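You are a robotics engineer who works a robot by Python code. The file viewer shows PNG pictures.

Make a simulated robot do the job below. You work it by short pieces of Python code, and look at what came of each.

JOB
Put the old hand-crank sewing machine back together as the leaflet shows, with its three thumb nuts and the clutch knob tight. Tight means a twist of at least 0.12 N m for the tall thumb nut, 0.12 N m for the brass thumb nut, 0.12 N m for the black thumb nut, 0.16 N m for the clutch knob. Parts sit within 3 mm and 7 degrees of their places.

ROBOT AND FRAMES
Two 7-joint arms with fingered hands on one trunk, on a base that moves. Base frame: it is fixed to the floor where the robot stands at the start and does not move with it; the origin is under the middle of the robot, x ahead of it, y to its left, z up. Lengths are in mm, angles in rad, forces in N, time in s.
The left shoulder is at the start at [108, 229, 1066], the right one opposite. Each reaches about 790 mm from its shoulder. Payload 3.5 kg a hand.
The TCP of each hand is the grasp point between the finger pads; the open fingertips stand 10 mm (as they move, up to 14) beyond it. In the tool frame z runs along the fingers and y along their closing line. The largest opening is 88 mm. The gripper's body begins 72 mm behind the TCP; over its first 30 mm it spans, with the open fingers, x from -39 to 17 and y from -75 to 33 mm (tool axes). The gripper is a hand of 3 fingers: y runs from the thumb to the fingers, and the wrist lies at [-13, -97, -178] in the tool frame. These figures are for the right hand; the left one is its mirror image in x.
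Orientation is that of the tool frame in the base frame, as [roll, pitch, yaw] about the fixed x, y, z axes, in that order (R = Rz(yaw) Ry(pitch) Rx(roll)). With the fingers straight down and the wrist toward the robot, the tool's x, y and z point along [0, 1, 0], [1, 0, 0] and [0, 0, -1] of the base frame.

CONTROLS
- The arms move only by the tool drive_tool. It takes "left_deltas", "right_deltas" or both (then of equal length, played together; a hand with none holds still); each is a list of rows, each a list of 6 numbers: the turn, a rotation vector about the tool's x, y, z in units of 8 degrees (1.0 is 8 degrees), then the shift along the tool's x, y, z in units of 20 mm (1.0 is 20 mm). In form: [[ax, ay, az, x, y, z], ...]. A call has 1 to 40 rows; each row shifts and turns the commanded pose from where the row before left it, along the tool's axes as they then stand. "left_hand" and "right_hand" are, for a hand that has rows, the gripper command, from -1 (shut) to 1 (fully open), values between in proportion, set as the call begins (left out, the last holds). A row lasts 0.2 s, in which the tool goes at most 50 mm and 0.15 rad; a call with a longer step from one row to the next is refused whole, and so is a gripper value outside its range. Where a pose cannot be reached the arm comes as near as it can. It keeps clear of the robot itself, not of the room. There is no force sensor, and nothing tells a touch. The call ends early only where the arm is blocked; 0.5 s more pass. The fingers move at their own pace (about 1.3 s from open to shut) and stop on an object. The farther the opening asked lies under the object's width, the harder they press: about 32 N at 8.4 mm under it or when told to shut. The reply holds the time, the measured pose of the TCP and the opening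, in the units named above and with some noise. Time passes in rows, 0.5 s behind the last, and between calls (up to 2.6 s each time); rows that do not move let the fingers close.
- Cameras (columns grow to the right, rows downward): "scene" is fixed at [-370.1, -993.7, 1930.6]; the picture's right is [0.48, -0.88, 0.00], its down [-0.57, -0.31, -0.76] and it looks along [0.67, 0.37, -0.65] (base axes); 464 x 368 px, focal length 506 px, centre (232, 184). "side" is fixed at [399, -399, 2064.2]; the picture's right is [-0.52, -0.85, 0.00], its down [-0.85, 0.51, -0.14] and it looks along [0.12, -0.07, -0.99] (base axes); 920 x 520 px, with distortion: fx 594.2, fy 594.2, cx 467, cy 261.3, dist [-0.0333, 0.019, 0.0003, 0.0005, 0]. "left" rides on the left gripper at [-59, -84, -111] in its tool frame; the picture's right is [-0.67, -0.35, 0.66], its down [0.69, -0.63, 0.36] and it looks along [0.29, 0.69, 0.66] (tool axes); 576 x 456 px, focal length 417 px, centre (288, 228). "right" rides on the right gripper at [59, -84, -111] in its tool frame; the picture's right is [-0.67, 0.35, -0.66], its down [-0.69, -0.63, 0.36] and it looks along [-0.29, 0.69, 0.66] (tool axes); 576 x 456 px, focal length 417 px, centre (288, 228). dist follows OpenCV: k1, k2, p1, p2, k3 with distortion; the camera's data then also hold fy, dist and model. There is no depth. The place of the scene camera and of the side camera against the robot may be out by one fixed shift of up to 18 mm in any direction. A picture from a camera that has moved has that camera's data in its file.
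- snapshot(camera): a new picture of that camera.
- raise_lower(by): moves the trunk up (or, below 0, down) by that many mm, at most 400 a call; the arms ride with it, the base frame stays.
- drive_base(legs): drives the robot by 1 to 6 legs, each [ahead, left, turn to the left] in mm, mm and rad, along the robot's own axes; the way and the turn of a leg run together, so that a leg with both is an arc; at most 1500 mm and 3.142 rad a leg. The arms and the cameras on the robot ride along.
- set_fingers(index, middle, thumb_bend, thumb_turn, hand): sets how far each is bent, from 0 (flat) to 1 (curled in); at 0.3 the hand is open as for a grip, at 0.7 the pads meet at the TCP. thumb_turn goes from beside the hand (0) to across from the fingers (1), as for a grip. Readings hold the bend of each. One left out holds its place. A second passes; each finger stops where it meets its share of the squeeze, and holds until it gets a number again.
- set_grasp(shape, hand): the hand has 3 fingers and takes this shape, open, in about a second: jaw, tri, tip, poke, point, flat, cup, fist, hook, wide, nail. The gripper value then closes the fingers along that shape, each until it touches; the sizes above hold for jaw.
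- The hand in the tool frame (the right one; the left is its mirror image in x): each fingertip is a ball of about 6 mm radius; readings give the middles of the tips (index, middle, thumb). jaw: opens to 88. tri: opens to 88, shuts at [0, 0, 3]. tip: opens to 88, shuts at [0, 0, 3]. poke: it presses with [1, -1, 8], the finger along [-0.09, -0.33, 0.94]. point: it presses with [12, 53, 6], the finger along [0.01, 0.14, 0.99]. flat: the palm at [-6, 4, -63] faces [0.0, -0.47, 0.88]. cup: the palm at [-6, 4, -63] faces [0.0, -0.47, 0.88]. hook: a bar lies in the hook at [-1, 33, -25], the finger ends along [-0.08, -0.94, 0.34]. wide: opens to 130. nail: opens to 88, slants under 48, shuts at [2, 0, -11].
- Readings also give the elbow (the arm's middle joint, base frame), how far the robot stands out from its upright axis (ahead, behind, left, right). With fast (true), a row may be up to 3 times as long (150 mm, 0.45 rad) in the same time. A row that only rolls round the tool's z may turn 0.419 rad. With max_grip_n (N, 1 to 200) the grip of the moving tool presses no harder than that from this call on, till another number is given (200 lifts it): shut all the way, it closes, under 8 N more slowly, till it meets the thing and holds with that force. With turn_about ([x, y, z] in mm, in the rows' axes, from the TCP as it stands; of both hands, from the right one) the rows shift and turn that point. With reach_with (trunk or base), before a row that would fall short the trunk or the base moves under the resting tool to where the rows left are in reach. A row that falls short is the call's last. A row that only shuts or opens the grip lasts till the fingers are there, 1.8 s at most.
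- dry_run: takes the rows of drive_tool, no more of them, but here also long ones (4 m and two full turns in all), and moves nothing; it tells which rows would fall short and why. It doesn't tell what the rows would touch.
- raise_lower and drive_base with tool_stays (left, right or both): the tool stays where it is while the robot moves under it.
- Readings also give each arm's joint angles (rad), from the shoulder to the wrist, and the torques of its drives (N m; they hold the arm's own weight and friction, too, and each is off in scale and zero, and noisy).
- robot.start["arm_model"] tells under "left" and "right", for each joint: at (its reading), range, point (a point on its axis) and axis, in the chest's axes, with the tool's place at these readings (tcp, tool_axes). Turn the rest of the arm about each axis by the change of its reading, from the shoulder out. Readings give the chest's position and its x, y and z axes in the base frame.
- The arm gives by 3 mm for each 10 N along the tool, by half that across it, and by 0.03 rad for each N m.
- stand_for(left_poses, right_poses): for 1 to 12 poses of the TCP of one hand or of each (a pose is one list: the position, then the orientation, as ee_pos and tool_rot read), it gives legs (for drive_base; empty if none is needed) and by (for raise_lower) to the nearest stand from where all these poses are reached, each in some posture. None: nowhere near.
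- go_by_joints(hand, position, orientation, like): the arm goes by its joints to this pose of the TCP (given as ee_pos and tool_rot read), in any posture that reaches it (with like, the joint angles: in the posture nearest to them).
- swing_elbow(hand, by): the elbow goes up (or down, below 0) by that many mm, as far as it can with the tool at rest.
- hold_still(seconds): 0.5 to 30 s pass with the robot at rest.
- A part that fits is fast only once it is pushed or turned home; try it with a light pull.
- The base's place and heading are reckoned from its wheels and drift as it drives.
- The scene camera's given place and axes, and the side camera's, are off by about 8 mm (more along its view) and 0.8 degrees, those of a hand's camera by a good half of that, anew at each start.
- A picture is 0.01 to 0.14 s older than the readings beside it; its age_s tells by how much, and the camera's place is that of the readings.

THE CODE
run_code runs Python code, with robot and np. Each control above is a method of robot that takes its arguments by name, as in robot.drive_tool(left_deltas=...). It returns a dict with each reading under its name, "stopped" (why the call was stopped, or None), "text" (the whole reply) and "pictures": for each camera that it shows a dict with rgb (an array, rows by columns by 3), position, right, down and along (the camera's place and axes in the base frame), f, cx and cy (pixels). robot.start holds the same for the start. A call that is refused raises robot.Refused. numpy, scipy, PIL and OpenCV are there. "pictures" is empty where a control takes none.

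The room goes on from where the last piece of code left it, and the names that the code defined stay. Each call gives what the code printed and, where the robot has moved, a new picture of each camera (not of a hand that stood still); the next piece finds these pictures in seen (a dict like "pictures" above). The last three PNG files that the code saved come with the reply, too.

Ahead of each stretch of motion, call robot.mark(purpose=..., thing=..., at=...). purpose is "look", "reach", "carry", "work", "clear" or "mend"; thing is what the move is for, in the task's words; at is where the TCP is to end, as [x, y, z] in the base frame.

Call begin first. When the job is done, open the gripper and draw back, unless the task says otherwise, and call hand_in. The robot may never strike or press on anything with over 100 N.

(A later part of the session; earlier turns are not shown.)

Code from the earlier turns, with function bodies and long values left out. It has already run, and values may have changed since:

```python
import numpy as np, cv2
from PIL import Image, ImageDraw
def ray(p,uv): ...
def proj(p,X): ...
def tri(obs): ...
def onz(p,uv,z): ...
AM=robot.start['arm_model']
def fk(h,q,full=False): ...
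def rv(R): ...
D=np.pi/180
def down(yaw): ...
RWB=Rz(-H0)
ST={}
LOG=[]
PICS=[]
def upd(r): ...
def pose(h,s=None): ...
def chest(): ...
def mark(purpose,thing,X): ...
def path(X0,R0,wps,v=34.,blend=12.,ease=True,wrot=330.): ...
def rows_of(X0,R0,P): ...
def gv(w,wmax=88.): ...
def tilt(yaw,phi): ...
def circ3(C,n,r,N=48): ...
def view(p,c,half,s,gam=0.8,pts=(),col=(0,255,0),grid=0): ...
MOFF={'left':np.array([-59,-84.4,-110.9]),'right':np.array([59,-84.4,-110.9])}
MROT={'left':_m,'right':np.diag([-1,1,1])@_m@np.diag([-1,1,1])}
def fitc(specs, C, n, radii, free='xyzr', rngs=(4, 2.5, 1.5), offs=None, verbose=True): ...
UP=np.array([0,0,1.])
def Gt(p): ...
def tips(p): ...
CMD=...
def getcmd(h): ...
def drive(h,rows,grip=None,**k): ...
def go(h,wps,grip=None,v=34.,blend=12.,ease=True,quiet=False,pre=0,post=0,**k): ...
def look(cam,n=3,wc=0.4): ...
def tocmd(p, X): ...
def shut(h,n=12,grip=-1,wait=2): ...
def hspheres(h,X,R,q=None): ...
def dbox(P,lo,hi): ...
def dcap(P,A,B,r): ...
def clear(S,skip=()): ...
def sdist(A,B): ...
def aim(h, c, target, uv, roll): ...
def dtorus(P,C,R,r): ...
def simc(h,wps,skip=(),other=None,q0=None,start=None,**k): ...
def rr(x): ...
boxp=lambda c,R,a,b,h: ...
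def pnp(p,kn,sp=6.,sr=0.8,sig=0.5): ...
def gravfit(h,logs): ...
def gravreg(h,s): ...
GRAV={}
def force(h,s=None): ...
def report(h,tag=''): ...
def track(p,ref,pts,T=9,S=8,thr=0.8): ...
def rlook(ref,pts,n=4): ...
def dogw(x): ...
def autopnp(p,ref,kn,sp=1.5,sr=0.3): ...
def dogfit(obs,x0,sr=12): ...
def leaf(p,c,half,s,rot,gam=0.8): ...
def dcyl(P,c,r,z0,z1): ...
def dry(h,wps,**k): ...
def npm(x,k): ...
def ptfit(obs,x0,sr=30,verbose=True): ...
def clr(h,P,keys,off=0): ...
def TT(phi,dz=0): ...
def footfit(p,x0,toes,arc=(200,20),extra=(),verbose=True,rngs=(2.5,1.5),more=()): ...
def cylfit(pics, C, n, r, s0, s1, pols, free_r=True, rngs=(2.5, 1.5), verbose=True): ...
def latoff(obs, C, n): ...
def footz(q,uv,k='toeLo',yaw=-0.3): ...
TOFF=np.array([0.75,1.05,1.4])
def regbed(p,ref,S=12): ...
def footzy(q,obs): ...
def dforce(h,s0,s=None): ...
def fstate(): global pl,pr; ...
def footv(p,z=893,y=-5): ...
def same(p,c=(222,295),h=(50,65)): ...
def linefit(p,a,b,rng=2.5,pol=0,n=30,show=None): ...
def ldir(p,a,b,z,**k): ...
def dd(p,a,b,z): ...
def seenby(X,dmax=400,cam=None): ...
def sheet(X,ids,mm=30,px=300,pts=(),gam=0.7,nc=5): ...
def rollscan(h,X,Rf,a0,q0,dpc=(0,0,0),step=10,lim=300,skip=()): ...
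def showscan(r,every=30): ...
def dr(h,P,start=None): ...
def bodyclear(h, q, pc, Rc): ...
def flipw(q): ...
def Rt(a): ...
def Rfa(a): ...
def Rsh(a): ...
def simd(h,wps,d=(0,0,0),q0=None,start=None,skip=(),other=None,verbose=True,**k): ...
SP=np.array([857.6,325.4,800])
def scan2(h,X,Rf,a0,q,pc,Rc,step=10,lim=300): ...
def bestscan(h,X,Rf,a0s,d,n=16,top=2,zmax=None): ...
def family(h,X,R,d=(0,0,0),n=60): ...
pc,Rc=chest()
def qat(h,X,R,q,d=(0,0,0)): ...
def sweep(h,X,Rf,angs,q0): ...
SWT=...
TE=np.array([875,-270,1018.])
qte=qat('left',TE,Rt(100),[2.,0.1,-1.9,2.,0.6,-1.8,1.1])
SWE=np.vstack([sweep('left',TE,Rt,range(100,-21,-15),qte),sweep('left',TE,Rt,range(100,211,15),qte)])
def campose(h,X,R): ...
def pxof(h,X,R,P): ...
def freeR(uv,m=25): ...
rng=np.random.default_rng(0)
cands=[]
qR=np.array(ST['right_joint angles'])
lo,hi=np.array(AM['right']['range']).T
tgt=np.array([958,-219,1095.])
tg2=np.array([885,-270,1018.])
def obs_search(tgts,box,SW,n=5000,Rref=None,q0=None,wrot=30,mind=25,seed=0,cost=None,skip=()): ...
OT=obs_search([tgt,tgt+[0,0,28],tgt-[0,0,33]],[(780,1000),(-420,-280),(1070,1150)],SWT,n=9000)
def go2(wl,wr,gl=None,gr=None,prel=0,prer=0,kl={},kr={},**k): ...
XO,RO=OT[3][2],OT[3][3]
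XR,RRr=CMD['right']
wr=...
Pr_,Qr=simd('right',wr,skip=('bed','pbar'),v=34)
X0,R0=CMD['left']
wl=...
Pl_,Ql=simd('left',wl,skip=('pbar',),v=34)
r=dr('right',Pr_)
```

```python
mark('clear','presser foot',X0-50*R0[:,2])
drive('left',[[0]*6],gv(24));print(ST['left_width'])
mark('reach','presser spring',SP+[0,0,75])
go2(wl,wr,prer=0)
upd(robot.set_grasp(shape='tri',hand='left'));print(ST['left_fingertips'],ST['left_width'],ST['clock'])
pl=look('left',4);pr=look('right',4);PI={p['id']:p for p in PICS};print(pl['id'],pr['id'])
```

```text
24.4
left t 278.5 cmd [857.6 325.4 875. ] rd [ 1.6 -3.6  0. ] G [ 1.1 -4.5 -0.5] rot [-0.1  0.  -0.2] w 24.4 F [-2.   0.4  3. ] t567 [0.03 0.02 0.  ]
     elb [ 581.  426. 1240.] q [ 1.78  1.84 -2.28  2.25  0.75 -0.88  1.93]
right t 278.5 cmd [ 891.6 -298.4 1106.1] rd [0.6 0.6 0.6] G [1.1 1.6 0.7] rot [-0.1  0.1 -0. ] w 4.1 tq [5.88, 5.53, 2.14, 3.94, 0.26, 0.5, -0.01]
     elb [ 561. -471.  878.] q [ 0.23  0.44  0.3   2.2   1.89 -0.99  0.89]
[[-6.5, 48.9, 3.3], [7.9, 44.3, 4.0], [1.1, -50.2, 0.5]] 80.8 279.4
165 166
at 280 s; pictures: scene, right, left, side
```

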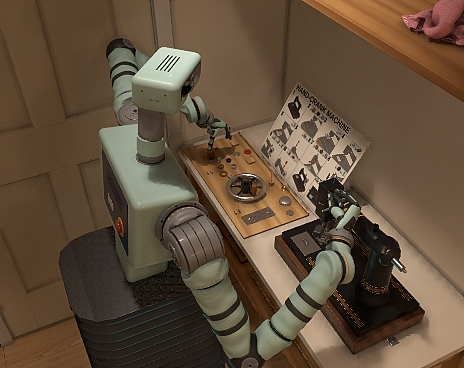

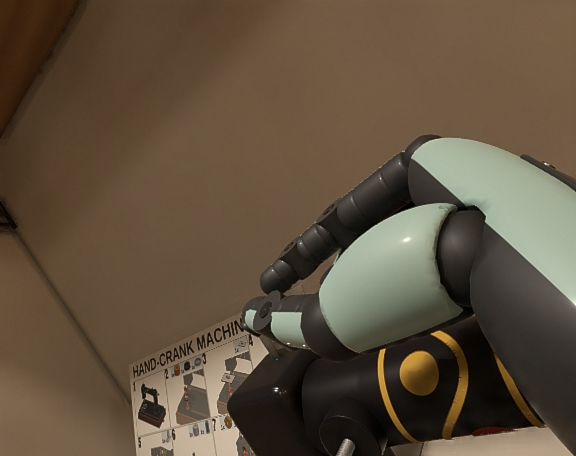

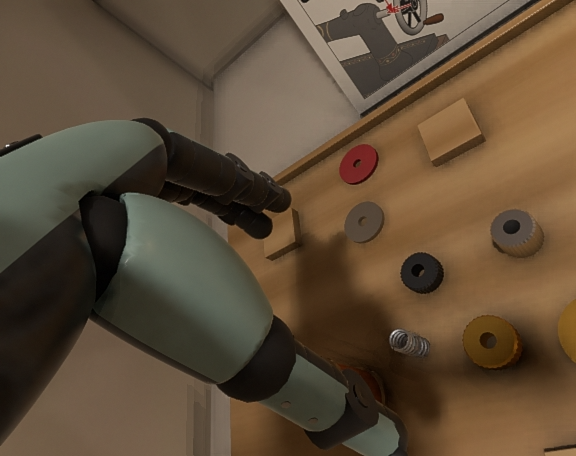

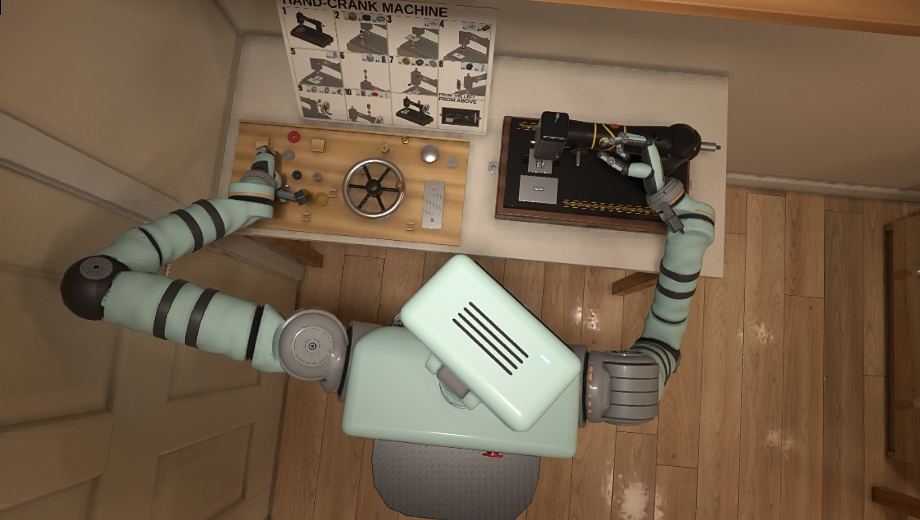

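```python
def pxof(h,X,R,P):
    M=R@MROT[h].T;d=(np.atleast_2d(P)-(X+R@MOFF[h]))@M;return np.where(d[:,2:]>1,d[:,:2]/d[:,2:]*417.2+[288,228],9999)
print(pxof('right',XO,RO,tgt),proj(pr,tgt))
report('left');print(force('left'),Gt(pl)[0]-CMD['left'][0],ST['left_fingertips'])
for s in LOG:
    if s['clock'] in(16.2,17.7,45.8,68.6,92.3): print(s['clock'],force('left',s) if 'left' in GRAV else '')
Image.fromarray(view(pl,(450,270),(125,135),4,gam=0.7)).save('a.png')
```

```text
[[250.26 309.52]] [243.8  301.14]
left t 279.4 cmd [857.6 325.4 875. ] rd [ 1.5 -3.6  0. ] G [ 0.9 -4.4 -0.6] rot [-0.2 -0.  -0.2] w 80.8 F [-1.5  0.3  2.3] t567 [ 0.01  0.04 -0.01]
(array([-1.5,  0.3,  2.3]), array([ 0.01, -1.18, -0.11,  0.07,  0.01,  0.04, -0.01])) [ 0.72 -2.39 -0.17] [[-6.5, 48.9, 3.3], [7.9, 44.3, 4.0], [1.1, -50.2, 0.5]]
16.2 (array([ 0.2,  0.3, -0.4]), array([ 0.19,  0.09, -0.07,  0.17, -0.  ,  0.03, -0.01]))
17.7 (array([ 0.7,  0.3, -0.9]), array([ 0.27,  0.57, -0.07,  0.02,  0.04, -0.  , -0.02]))
45.8 (array([0.1, 0.3, 0.2]), array([ 0.14, -0.23,  0.05,  0.19, -0.03, -0.05,  0.03]))
68.6 (array([ 0.1,  0.3, -0.4]), array([ 0.42,  0.02, -0.06,  0.12,  0.01,  0.02,  0.01]))
92.3 (array([-2.5,  0.7,  6.8]), array([-1.07, -2.41, -1.85,  0.7 ,  0.06, -0.14, -0.05]))
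at 280 s; pictures: a.png
```

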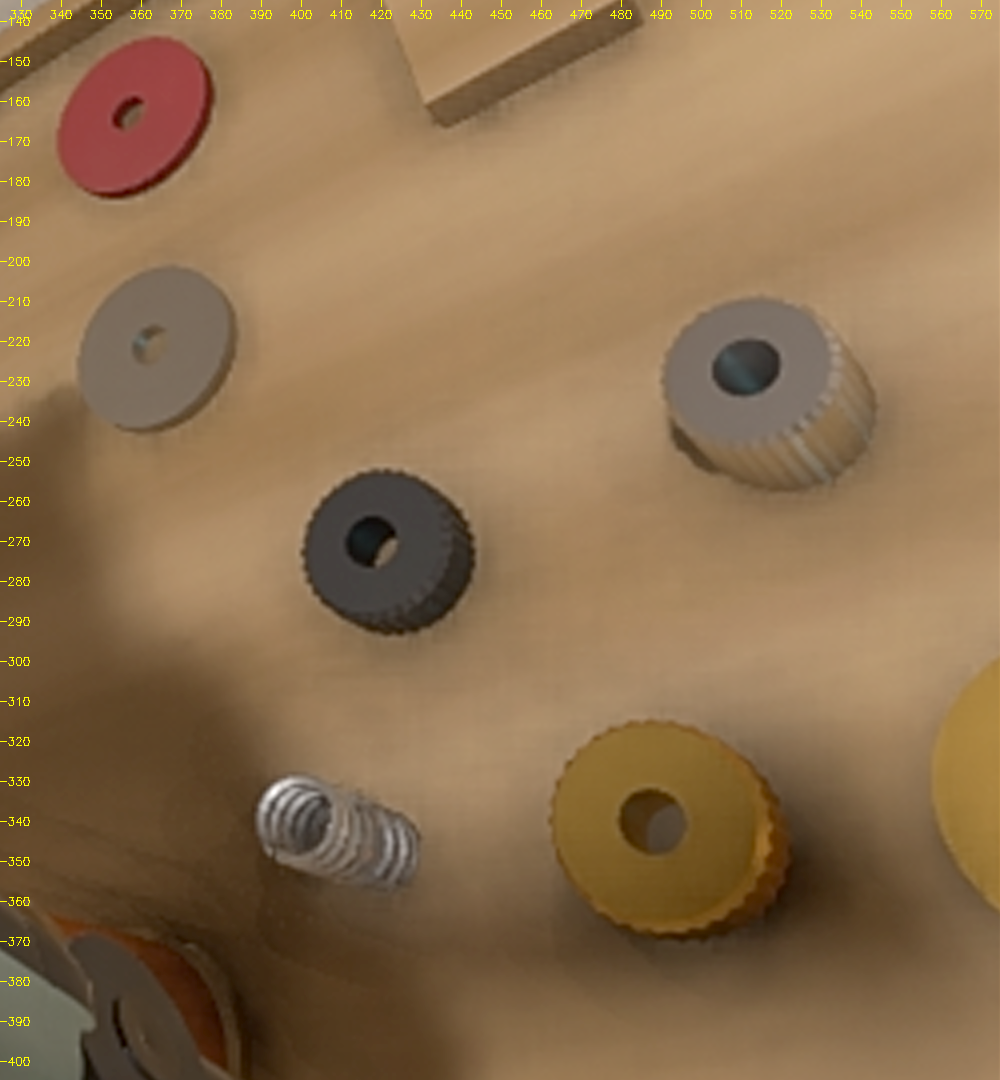

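```python
L1=pl
F={}
for nm,uv,z,r in [('disc',(363.5,221),791.2,12),('felt',(358,163),791.7,14),('black',(418,270),798,3.2),('tall',(511.5,226.3),805,3.2),('brass',(488,340),799,3.2)]:
    C=onz(pl,uv,z);print(nm,end=' ');F[nm]=fitc([(pl,0,{})],C,UP,[r],free='xyr',rngs=(2.5,1.5))
for nm,r in [('black',10),('tall',8.5),('brass',11.3)]:
    print(nm,'outer',end=' ');fitc([(pl,0,{'arc':(150,320)})],F[nm]['C'],UP,[r],free='r',rngs=(3,1.5))
b=onz(pl,(420,348),789.7);print('spring bottom',b)
for z in(808,811,814): print(z,onz(pl,(399.5,339.5),z))
Image.fromarray(view(pl,(410,342),(30,22),16,gam=0.8,pts=[circ3(b,UP,5,24),circ3(onz(pl,(399.5,339.5),811),UP,5,24)])).save('a.png')
```

```text
disc C [934.35 336.5  791.2 ] n  r [13.08] o  N [66] med 0.07
felt C [975.57 329.92 791.7 ] n  r [14.91] o  N [67] med 0.34
black C [887.84 310.49 798.  ] n  r [3.31] o  N [65] med 0.1
tall C [886.36 263.61 805.  ] n  r [3.3] o  N [72] med 0.04
brass C [846.23 290.35 799.  ] n  r [3.31] o  N [72] med 0.07
black outer C [887.84 310.49 798.  ] n  r [9.23] o  N [32] med 0.26
tall outer C [886.36 263.61 805.  ] n  r [8.18] o  N [34] med 0.31
brass outer C [846.23 290.35 799.  ] n  r [10.47] o  N [34] med 0.2
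spring bottom [853.9  323.24 789.7 ]
808 [854.77 324.13 808.  ]
811 [853.79 322.77 811.  ]
814 [852.8  321.42 814.  ]
at 280 s; pictures: a.png
```

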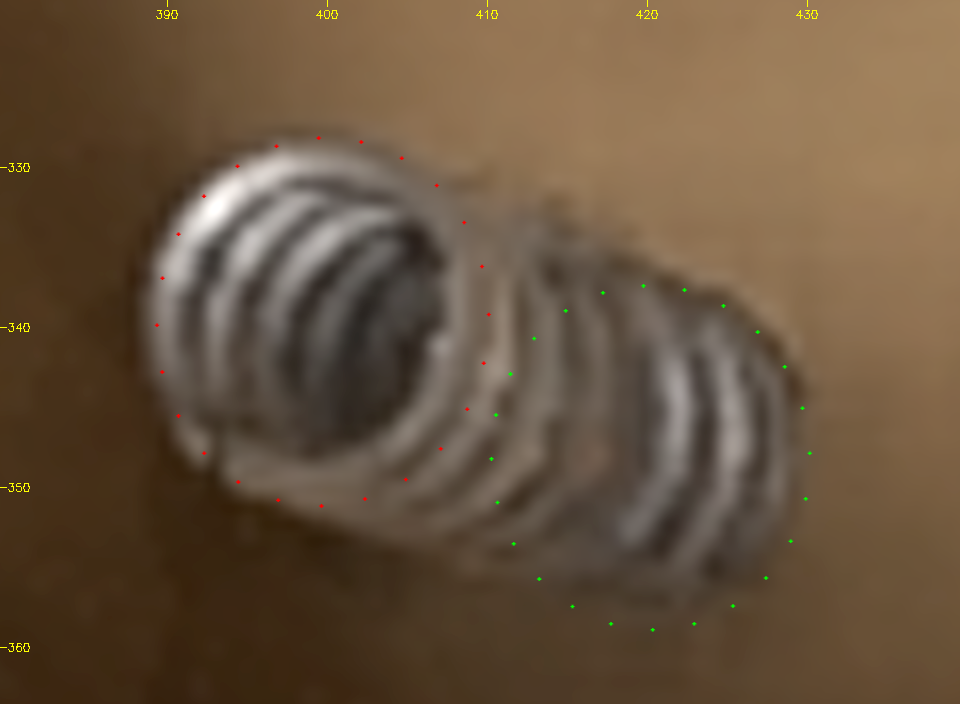

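```python
OT=obs_search([tgt,tgt+[0,0,28],tgt-[0,0,33]],[(770,900),(-430,-330),(1080,1160)],SWT,n=9000,wrot=40)
OB=obs_search([tgt,tgt+[0,0,25],tgt-[0,0,33],tg2,tg2-[25,0,0],tg2+[25,0,0]],[(770,960),(-480,-330),(1060,1170)],np.r_[SWT,SWE],n=12000,wrot=30,mind=20)
```

```text
106
219 c [ 819. -360. 1150.] X [ 947. -298. 1099.] rot 19 q [ 0.3  0.5  0.2  2.2  1.4 -1.   1.2] [[132.0, 345.0]] (30.9, 'arm', 1) 39
239 c [ 801. -381. 1134.] X [ 929. -304. 1108.] rot 14 q [ 0.3  0.4  0.3  2.2  1.7 -1.   0.8] [[173.0, 354.0]] (32.2, 'pillar', 11) 44
239 c [ 831. -374. 1146.] X [ 958. -304. 1102.] rot 46 q [ 0.5  0.6  0.2  2.   1.8 -1.2  0.5] [[123.0, 257.0]] (28.0, 'arm', 1) 38
242 c [ 797. -355. 1101.] X [ 943. -314. 1108.] rot 44 q [ 0.3  0.3  0.3  2.2  1.6 -0.9  0.3] [[79.0, 338.0]] (31.7, 'arm', 3) 49
245 c [ 791. -348. 1105.] X [ 935. -303. 1111.] rot 48 q [ 0.3  0.3  0.3  2.2  1.6 -1.   0.3] [[113.0, 324.0]] (36.8, 'arm', 1) 38
246 c [ 777. -354. 1134.] X [ 878. -266. 1062.] rot 24 q [ 0.3  0.7  0.2  2.3  1.8 -1.2  1. ] [[269.0, 167.0]] (25.0, 'arm', 2) 54
28
283 c [ 776. -392. 1132.] X [ 894. -313. 1079.] rot 55 q [ 0.4  0.7  0.3  2.1  2.  -1.4  0.4] [[246.0, 199.0]] (34.8, 'arm', 0) 36
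301 c [ 778. -429. 1133.] X [ 867. -343. 1047.] rot 42 q [ 0.3  0.8  0.3  2.   2.2 -1.5  0.6] [[237.0, 106.0]] (22.6, 'arm', 2) 34
312 c [ 776. -403. 1156.] X [ 874. -345. 1056.] rot 87 q [ 0.6  1.1  0.1  2.1  2.2 -1.8  0.4] [[373.0, 95.0]] (30.3, 'arm', 0) 38
313 c [ 794. -428. 1164.] X [ 880. -352. 1065.] rot 75 q [ 0.6  1.   0.1  1.9  2.4 -1.8  0.4] [[326.0, 106.0]] (29.7, 'arm', 0) 51
319 c [ 807. -431. 1129.] X [ 924. -344. 1089.] rot 106 q [ 0.6  0.8  0.3  2.   2.1 -1.8 -0.2] [[293.0, 166.0]] (21.1, 'arm', 1) 30
320 c [ 831. -465. 1154.] X [ 916. -358. 1090.] rot 71 q [ 0.7  0.9  0.2  1.7  2.5 -1.8  0.2] [[260.0, 185.0]] (25.4, 'arm', 1) 55
at 280 s; pictures: none, as the robot has not moved
```

```python
XO,RO=OB[0][2],OB[0][3]
simd('right',[(XO,RO)],v=34);print(pxof('right',XO,RO,[tgt,tg2]))
SPR=np.array([854.2,323.3,0]);Rg=down(20)
def aimtool(P,R,off): return np.array(P,float)-R@np.array(off,float)
Xg=aimtool([854.2,323.3,803],Rg,(1.45,2.4,4.4));Xc=tocmd(L1,Xg);print(Xg,Xc)
mark('reach','presser spring',Xc)
go2([(Xc+[0,0,24],Rg)],[(XO,RO)],gl=gv(24),kl=dict(v=7),kr=dict(v=40),max_grip_n=12)
pl=look('left',4);pr=look('right',4);PI={p['id']:p for p in PICS};print(pl['id'],pr['id'],ST['left_fingertips'])
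```

```text
right rows 12 err 0.2 dq 0.06 m 0.33 min|q6| 1.01 q [ 0.39  0.72  0.3   2.13  2.02 -1.39  0.4 ] elb [ 605. -533.  941.] 
    clear [(34.8, 'arm', 0, 11)] 
[[246.33 198.68]
 [143.38 383.12]]
[852.44 321.12 807.4 ] [851.72 323.5  807.57]
left t 282.0 cmd [851.7 323.5 831.6] rd [ 3.5 -2.2 -0.2] G [ 2.2 -1.4 -0.1] rot [-0.1  0.  -0.1] w 23.6 F [-0.5  0.3  0.7] t567 [0.01 0.06 0.02]
     elb [ 602.  425. 1222.] q [ 1.54  1.75 -2.17  2.21  0.55 -0.86  2.13]
right t 282.0 cmd [ 893.5 -312.9 1079.2] rd [ 2.3 -0.8 -0.6] G [ 0.9 -1.  -0.3] rot [-0.1 -0.   0.1] w 4.1 tq [7.66, 8.02, 3.14, 2.45, 0.28, 0.47, 0.03]
     elb [ 605. -538.  946.] q [ 0.39  0.74  0.3   2.13  2.02 -1.37  0.41]
167 168 [[-7.0, 18.2, 2.8], [8.1, 17.7, 3.7], [0.2, -19.6, 2.7]]
at 282 s; pictures: scene, right, left, side
```

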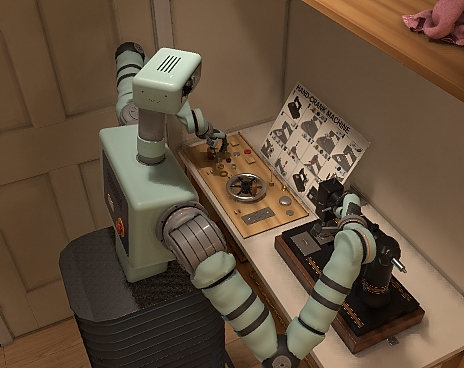

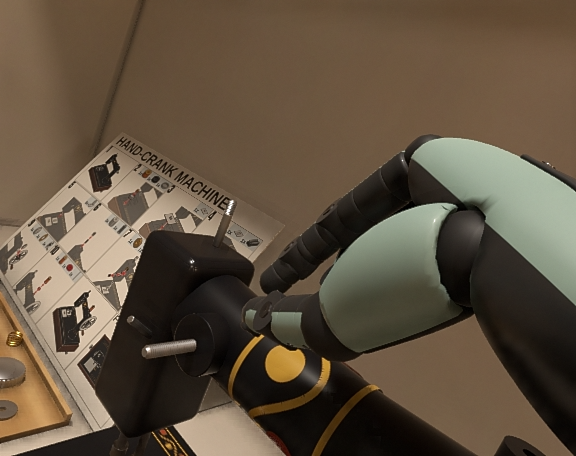

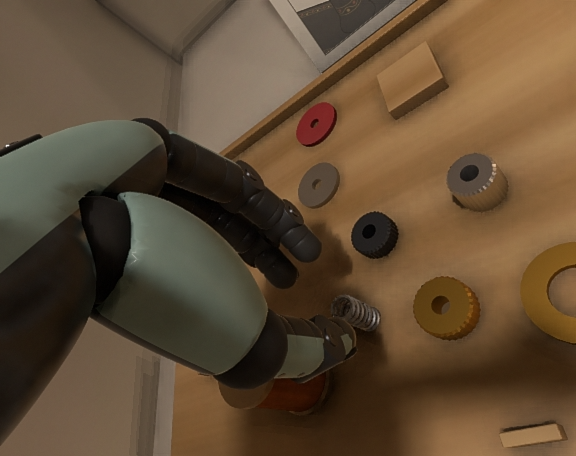

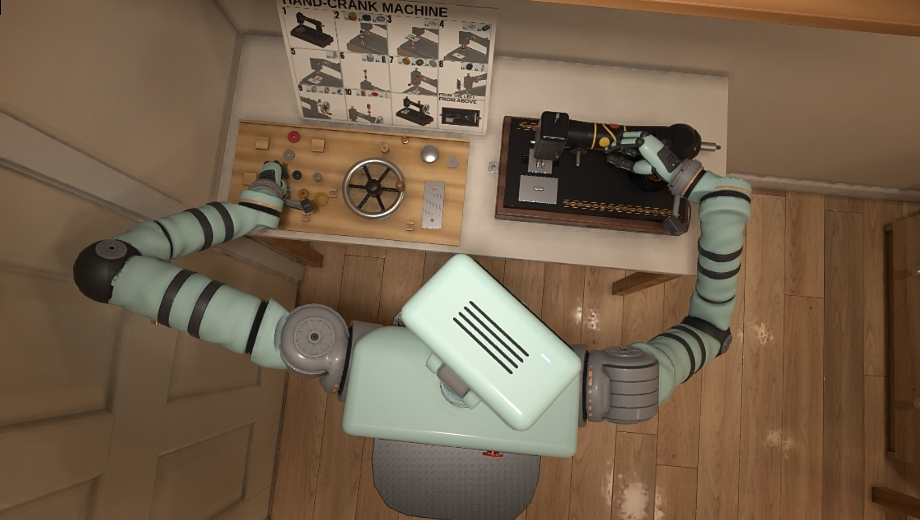

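```python
def ctr(p,C,r,**k):
    f=fitc([(p,0,k)],C,UP,[r],free='xy',rngs=(4,2.5,1.5),verbose=False);return proj(p,f['C']).ravel()
def regboard(p,keys,sp=2.,sr=0.25):
    kn_=[(F[k]['C'],ctr(p,F[k]['C'],F[k]['r'][0])) for k in keys];pnp(p,kn_,sp=sp,sr=sr,sig=0.3)
L2=pl;regboard(L2,['disc','felt','black','tall','brass'])
X,R=Gt(L2);print(X,X-CMD['left'][0],rv(R@Rg.T)/D)
T_=[t+R@TOFF for t in tips(L2)]
Image.fromarray(view(L2,(335,300),(60,60),8,gam=0.7,pts=[circ3([854.2,323.3,810],UP,5,24),circ3([854.2,323.3,789.4],UP,5,24),T_])).save('a.png')
```

```text
e [-0.5  -0.27  0.24 -0.01 -0.07 -0.02] [[0.1, 0.3], [-0.0, -0.2], [0.0, 0.1], [0.1, -0.1], [-0.1, -0.1]]
[853.86 322.65 831.65] [ 2.14 -0.85  0.08] [-0.1   0.05 -0.13]
at 282 s; pictures: a.png
```

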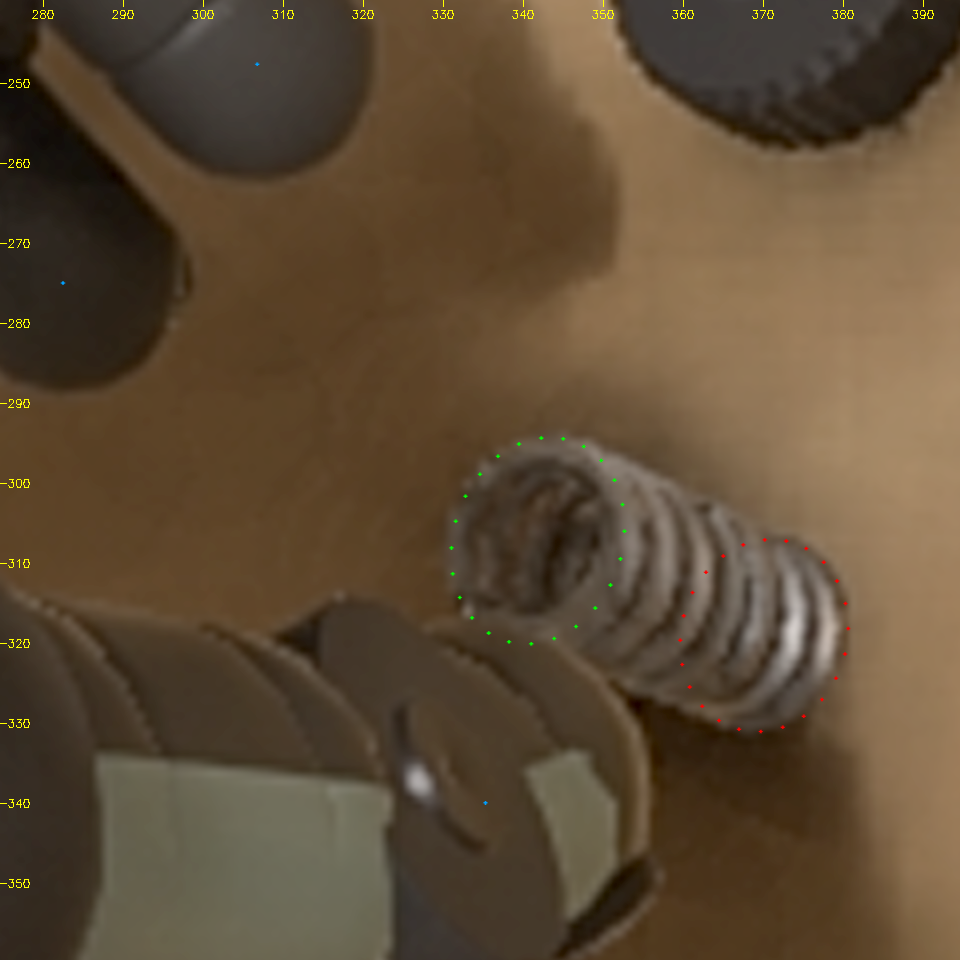

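```python
Xg=aimtool([854.2,323.3,803],Rg,(1.2,1.8,4.4));Xc=tocmd(L2,Xg)
mark('reach','presser spring',Xc)
go('left',[(Xc+[0,0,12],Rg),(Xc,Rg)],v=8,blend=3)
shut('left',7)
pl=look('left',3);L3=pl;regboard(pl,['disc','felt','black','tall'])
X,R=Gt(pl);print(X-Xg);T_=[t+R@TOFF for t in tips(pl)]
Image.fromarray(view(pl,(325,300),(60,60),8,gam=0.7,pts=[circ3([854.2,323.3,810],UP,5,24),circ3([854.2,323.3,789.4],UP,5,24),T_])).save('a.png')
```

```text
left t 283.4 cmd [850.8 322.4 807.3] rd [ 2.5 -1.8  0.8] G [ 2.7 -3.7 -1.3] rot [-0.2  0.  -0.1] w 23.6 F [-1.6  0.1  2.6] t567 [-0.02  0.04  0.02]
     elb [ 621.  423. 1211.] q [ 1.46  1.68 -2.15  2.17  0.45 -0.87  2.24]
width 3.7 [[-6.1, 8.6, 3.8], [7.2, 6.7, 2.7], [-0.7, -6.6, 2.0]] t 284.9
e [-0.42  0.66  0.43 -0.07  0.11  0.25] [[0.8, 0.3], [-1.0, -0.2], [0.0, -0.1], [-0.0, 0.0]]
[-0.64  0.46 -0.37]
at 285 s; pictures: scene, left, side, a.png
```

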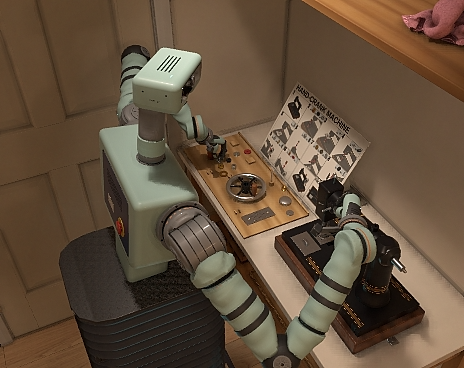

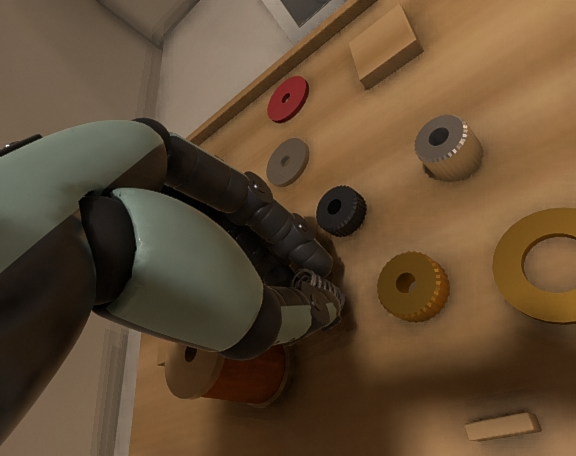

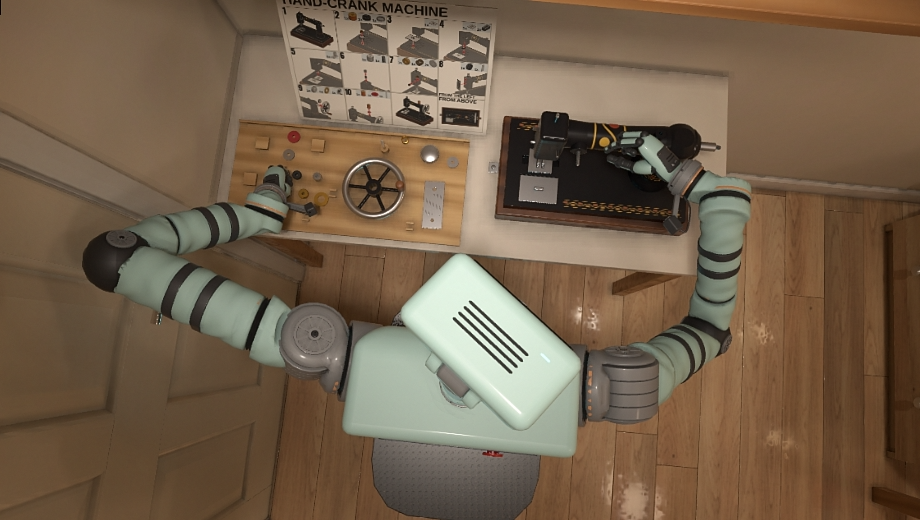

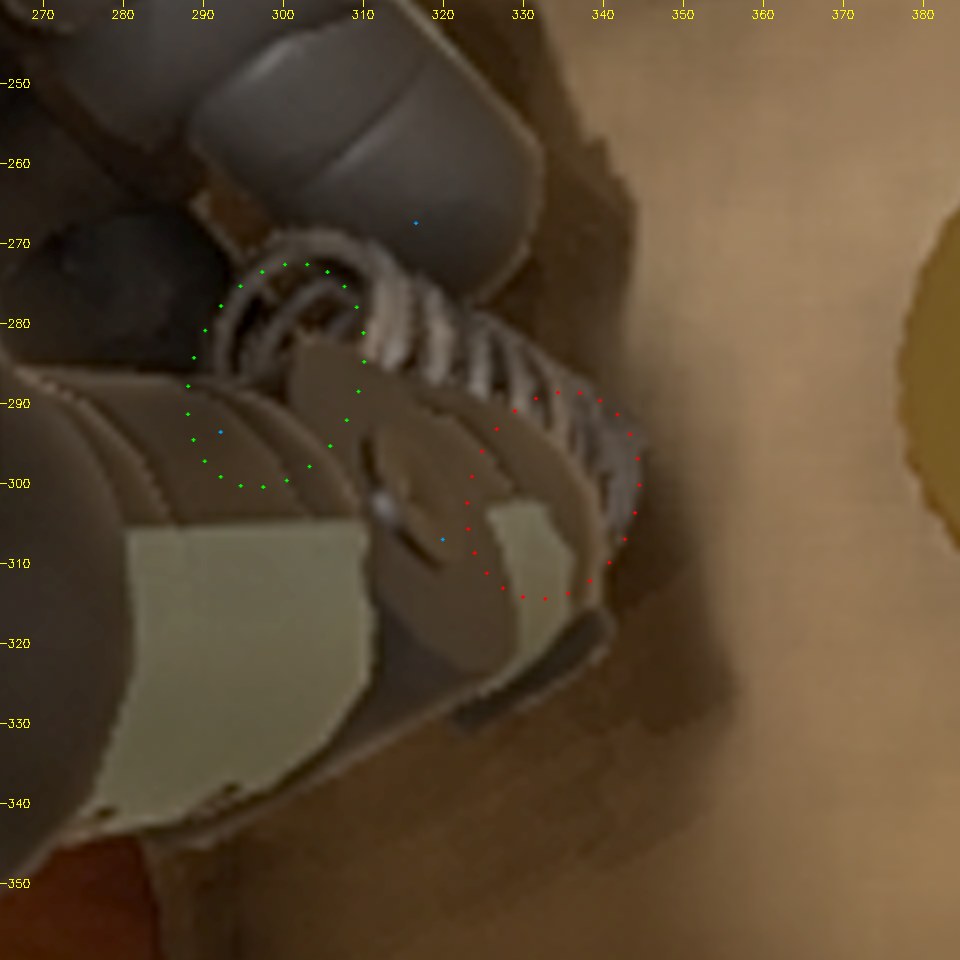

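```python
R168=PI[168]
Image.fromarray(np.hstack([view(R168,(225,222),(30,40),11,gam=0.7),view(R168,(175,340),(50,40),11,gam=0.6)])).save('a.png')
R166=PI[166]
Image.fromarray(np.hstack([view(R166,(300,400),(80,56),5,gam=0.6),view(PI[16],(40,80),(40,56),5,gam=0.6)])).save('b.png')
```

```text
at 285 s; pictures: a.png, b.png
```

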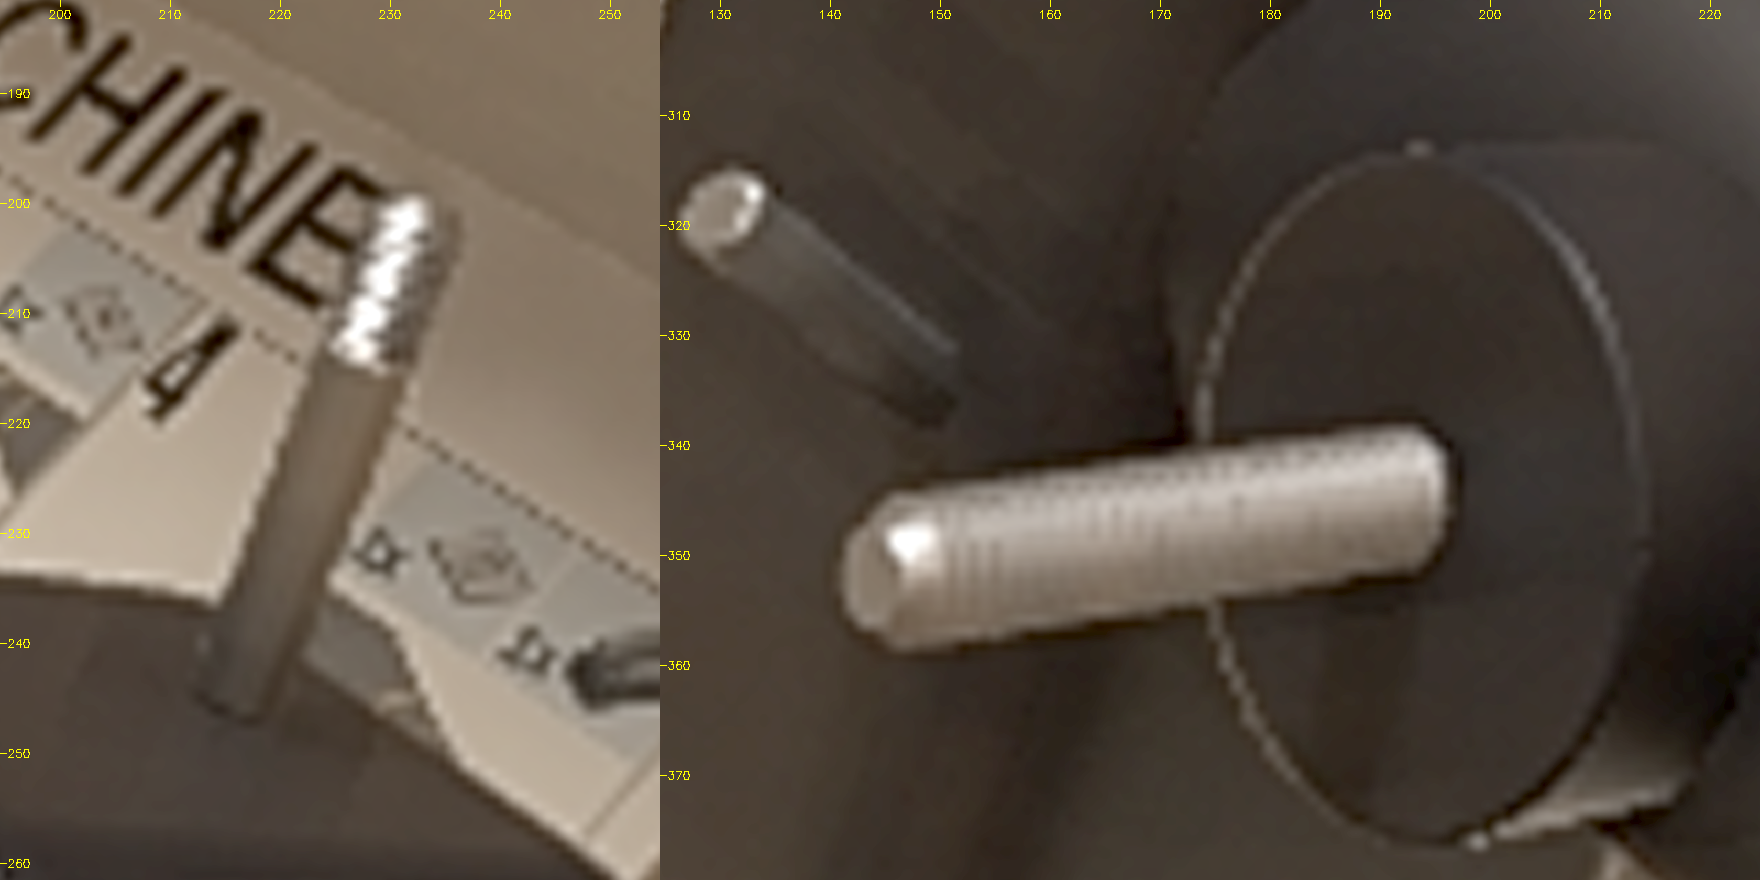

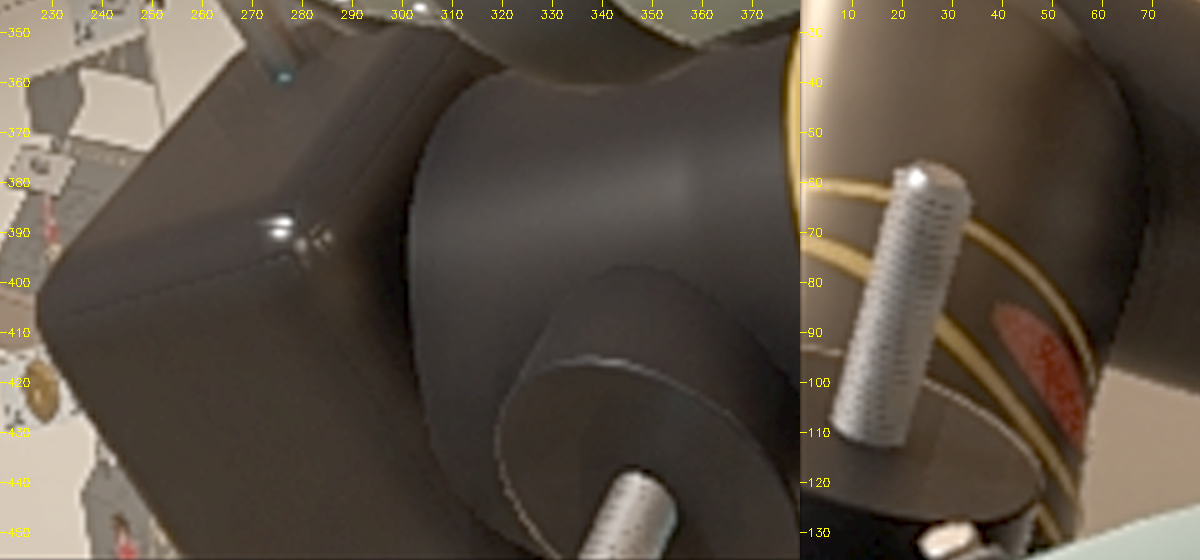

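```python
for nm,obs in dict(toptip=[(R168,(233,200.5)),(PI[0],(502.3,242))],topbase=[(R168,(215.7,245.3)),(R166,(277,358)),(PI[0],(515.5,256.5))],tenstip=[(R168,(143.8,352)),(PI[16],(26,57.5))],tensbase=[(R168,(192.8,344.7)),(R166,(348.5,444)),(PI[16],(13.5,110))]).items():
    X,r=tri(obs);print(nm,X.round(1),r.round(1))
for uv in[(233,200.5),(228,213.5),(215.7,245.3)]:
    o,d=ray(R168,uv);t=((np.array([958.2,-219.3])-o[:2])@d[:2])/(d[:2]@d[:2]);print(uv,(o+t*d).round(1),t)
print(PI[16]['position'],PI[16]['st']['clock'])
```

```text
toptip [ 953.7 -218.3 1088.6] [2.3 2.3]
topbase [ 954.4 -218.2 1056.1] [2.7 1.7 2.6]
tenstip [ 887.  -268.9 1025.9] [0.3 0.3]
tensbase [ 914.3 -270.  1024.2] [1.2 2.7 1.5]
(233, 200.5) [ 957.  -218.1 1089. ] 262.50597252576136
(228, 213.5) [ 956.9 -218.  1080.1] 264.21323199054535
(215.7, 245.3) [ 956.7 -217.8 1058. ] 269.7180210657817
[ 802.38  -47.52 1026.02] 28.3
at 285 s; pictures: none, as the robot has not moved
```

```python
X0,R0=CMD['left'];Rs=down(-60);Xs=np.array([955,-218,1122.])
wl=[(X0+[0,0,50],R0),(X0+[10,-30,130],down(15)),(np.array([890,100,1050.]),down(-15)),(np.array([940,-140,1140.]),down(-52)),(Xs+[0,0,14],Rs),(Xs,Rs)]
P,Q=simd('left',wl,skip=('pspring','board','table','spool','black','brass'),other=hspheres('right',*CMD['right'],np.array(ST['right_joint angles'])))
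mark('carry','presser spring',Xs)
go('left',wl)
pl=look('left',4);pr=look('right',4);PI={p['id']:p for p in PICS};print(pl['id'],pr['id'],ST['left_fingertips'])
Image.fromarray(np.hstack([view(pl,(335,305),(60,60),6,gam=0.7),view(pr,(238,180),(45,45),8,gam=0.7)])).save('a.png')
```

```text
left rows 24 err 0.1 dq 0.16 m 0.09 min|q6| 0.88 q [ 2.1   0.56 -1.48  1.38  2.15 -1.07  0.55] elb [ 804.  136. 1294.] 
    clear [(9.0, 'door', 19, 4)] other 84
left t 290.9 cmd [ 955. -218. 1122.] rd [1.8 0.1 1. ] G [ 1.8 -0.3 -0.5] rot [-0.1 -0.1  0.1] w 1.5 F [-0.5  0.6  1.1] t567 [-0.06  0.01  0.05]
     elb [ 807.  140. 1293.] q [ 2.08  0.58 -1.45  1.41  2.13 -1.09  0.57]
170 171 [[-8.7, 9.0, 3.8], [8.5, 4.8, 3.4], [-0.7, -5.6, 2.3]]
at 291 s; pictures: scene, left, side, a.png
```

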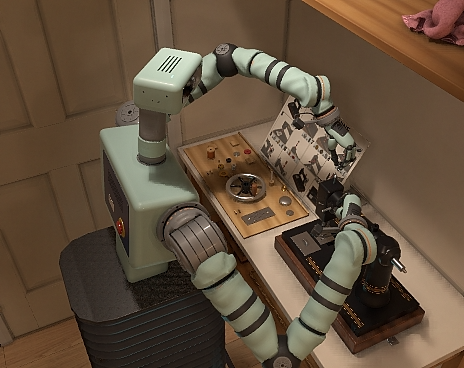

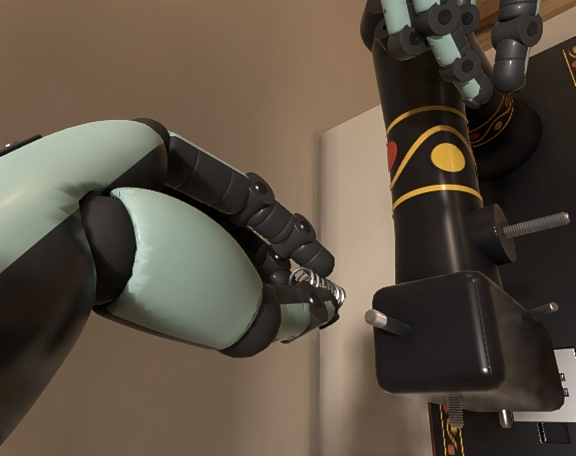

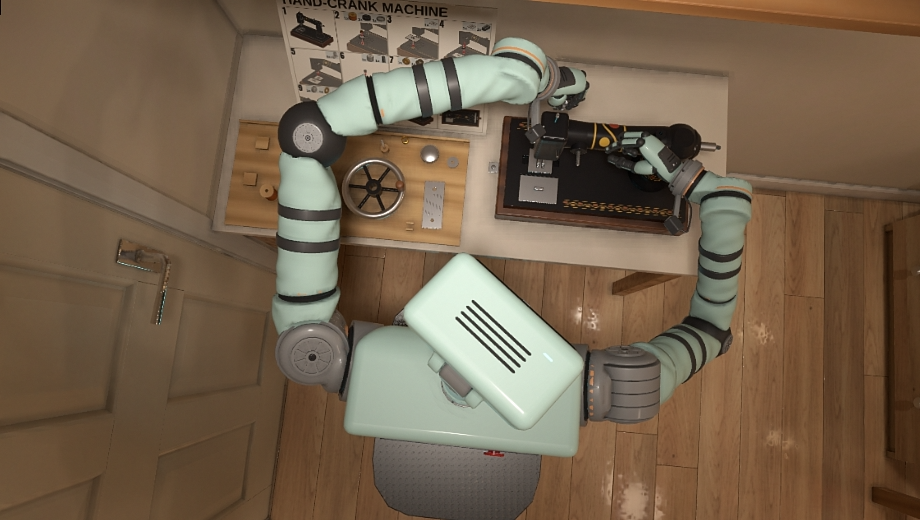

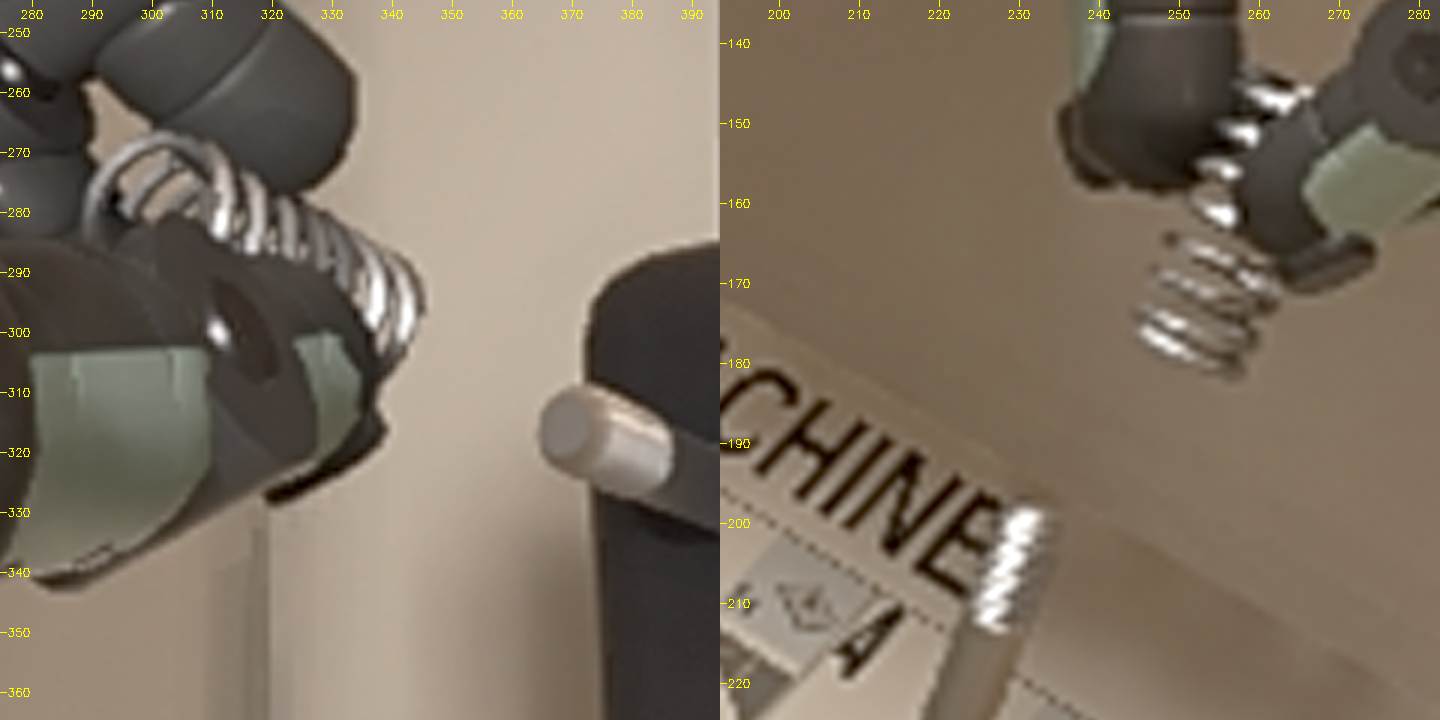

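```python
L170,R171=pl,pr
Image.fromarray(np.hstack([view(pl,(390,322),(35,30),10,gam=0.6),view(pl,(535,250),(45,75),4,gam=0.6),view(pr,(225,222),(20,30),10,gam=0.7)])).save('a.png')
st=fitc([(pl,0,{'arc':(90,270)})],onz(pl,(369.3,316.3),1089),UP,[2.2],free='xyr',rngs=(2,1.5))
print(tri([(pl,(369.3,316.3)),(pr,(232.3,200))]))
print(tri([(pl,(334.5,297)),(pr,(251.3,178.6))]))
print(Gt(pl)[0],CMD['left'][0],pl['position'],pr['position'])
```

```text
C [ 951.13 -216.5  1089.  ] n  r [2.93] o  N [36] med 0.07
(array([ 954.07, -218.13, 1088.28]), array([1.97, 1.97]))
(array([ 958.87, -222.53, 1104.86]), array([1.83, 1.83]))
[ 956.09 -218.06 1122.16] [ 955. -218. 1122.] [ 868.22 -171.51 1230.38] [ 773.83 -401.34 1135.23]
at 291 s; pictures: a.png
```

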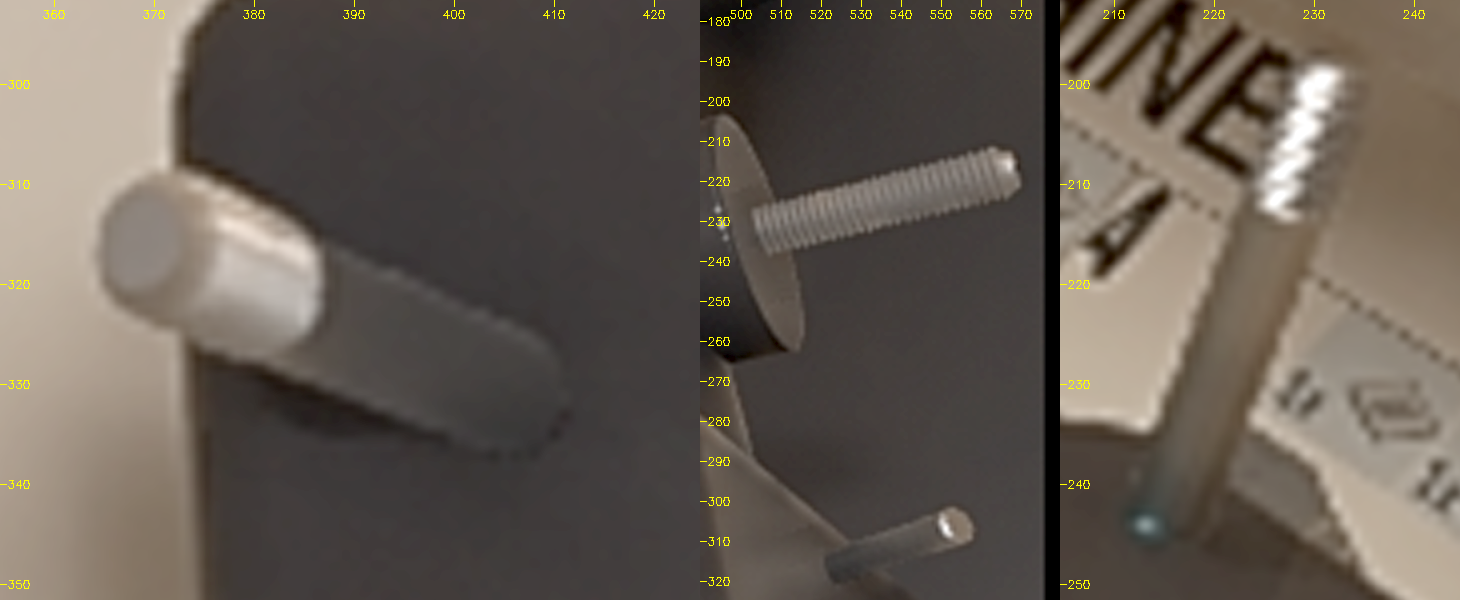

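```python
zb=Gt(pl)[0][2]-17.9
ft=fitc([(pl,0,{'arc':(170,300),'pol':0})],onz(pl,(300.3,280.5),zb+20.5),UP,[5.0],free='xy',rngs=(1.5,1))
fb=fitc([(pl,0,{'arc':(280,50)})],onz(pl,(334.8,298),zb+0.5),UP,[5.0],free='xy',rngs=(2,1.2))
def shiftcam(p,X,uv):
    q=dict(p);o,d=ray(p,uv);X=np.array(X,float);e=X-(o+d*((X-o)@d));q['position']=p['position']+e;return q,e
Rq,e=shiftcam(pr,fb['C'],(251.3,177.8));print(e)
tp,r=tri([(pl,(368.7,316)),(Rq,(231.8,199))]);print(tp,r,'offset',fb['C']-tp,'axis',(ft['C']-fb['C']))
Image.fromarray(np.hstack([view(pl,(325,295),(45,45),8,gam=0.7,pts=ft['rings']+fb['rings']),view(Rq,(245,180),(45,45),8,gam=0.7,pts=ft['rings']+fb['rings']+[circ3(tp,UP,2.2,16),circ3(tp-[0,0,9],UP,3,16)])])).save('a.png')
```

```text
C [ 957.13 -221.72 1124.76] n  r [5.] o  N [23] med 0.15
C [ 957.46 -221.12 1104.76] n  r [5.] o  N [15] med 0.11
[-2.38  2.22 -1.68]
[ 952.36 -216.9  1088.26] [0.05 0.05] offset [ 5.1  -4.22 16.5 ] axis [-0.34 -0.6  20.  ]
at 291 s; pictures: a.png
```

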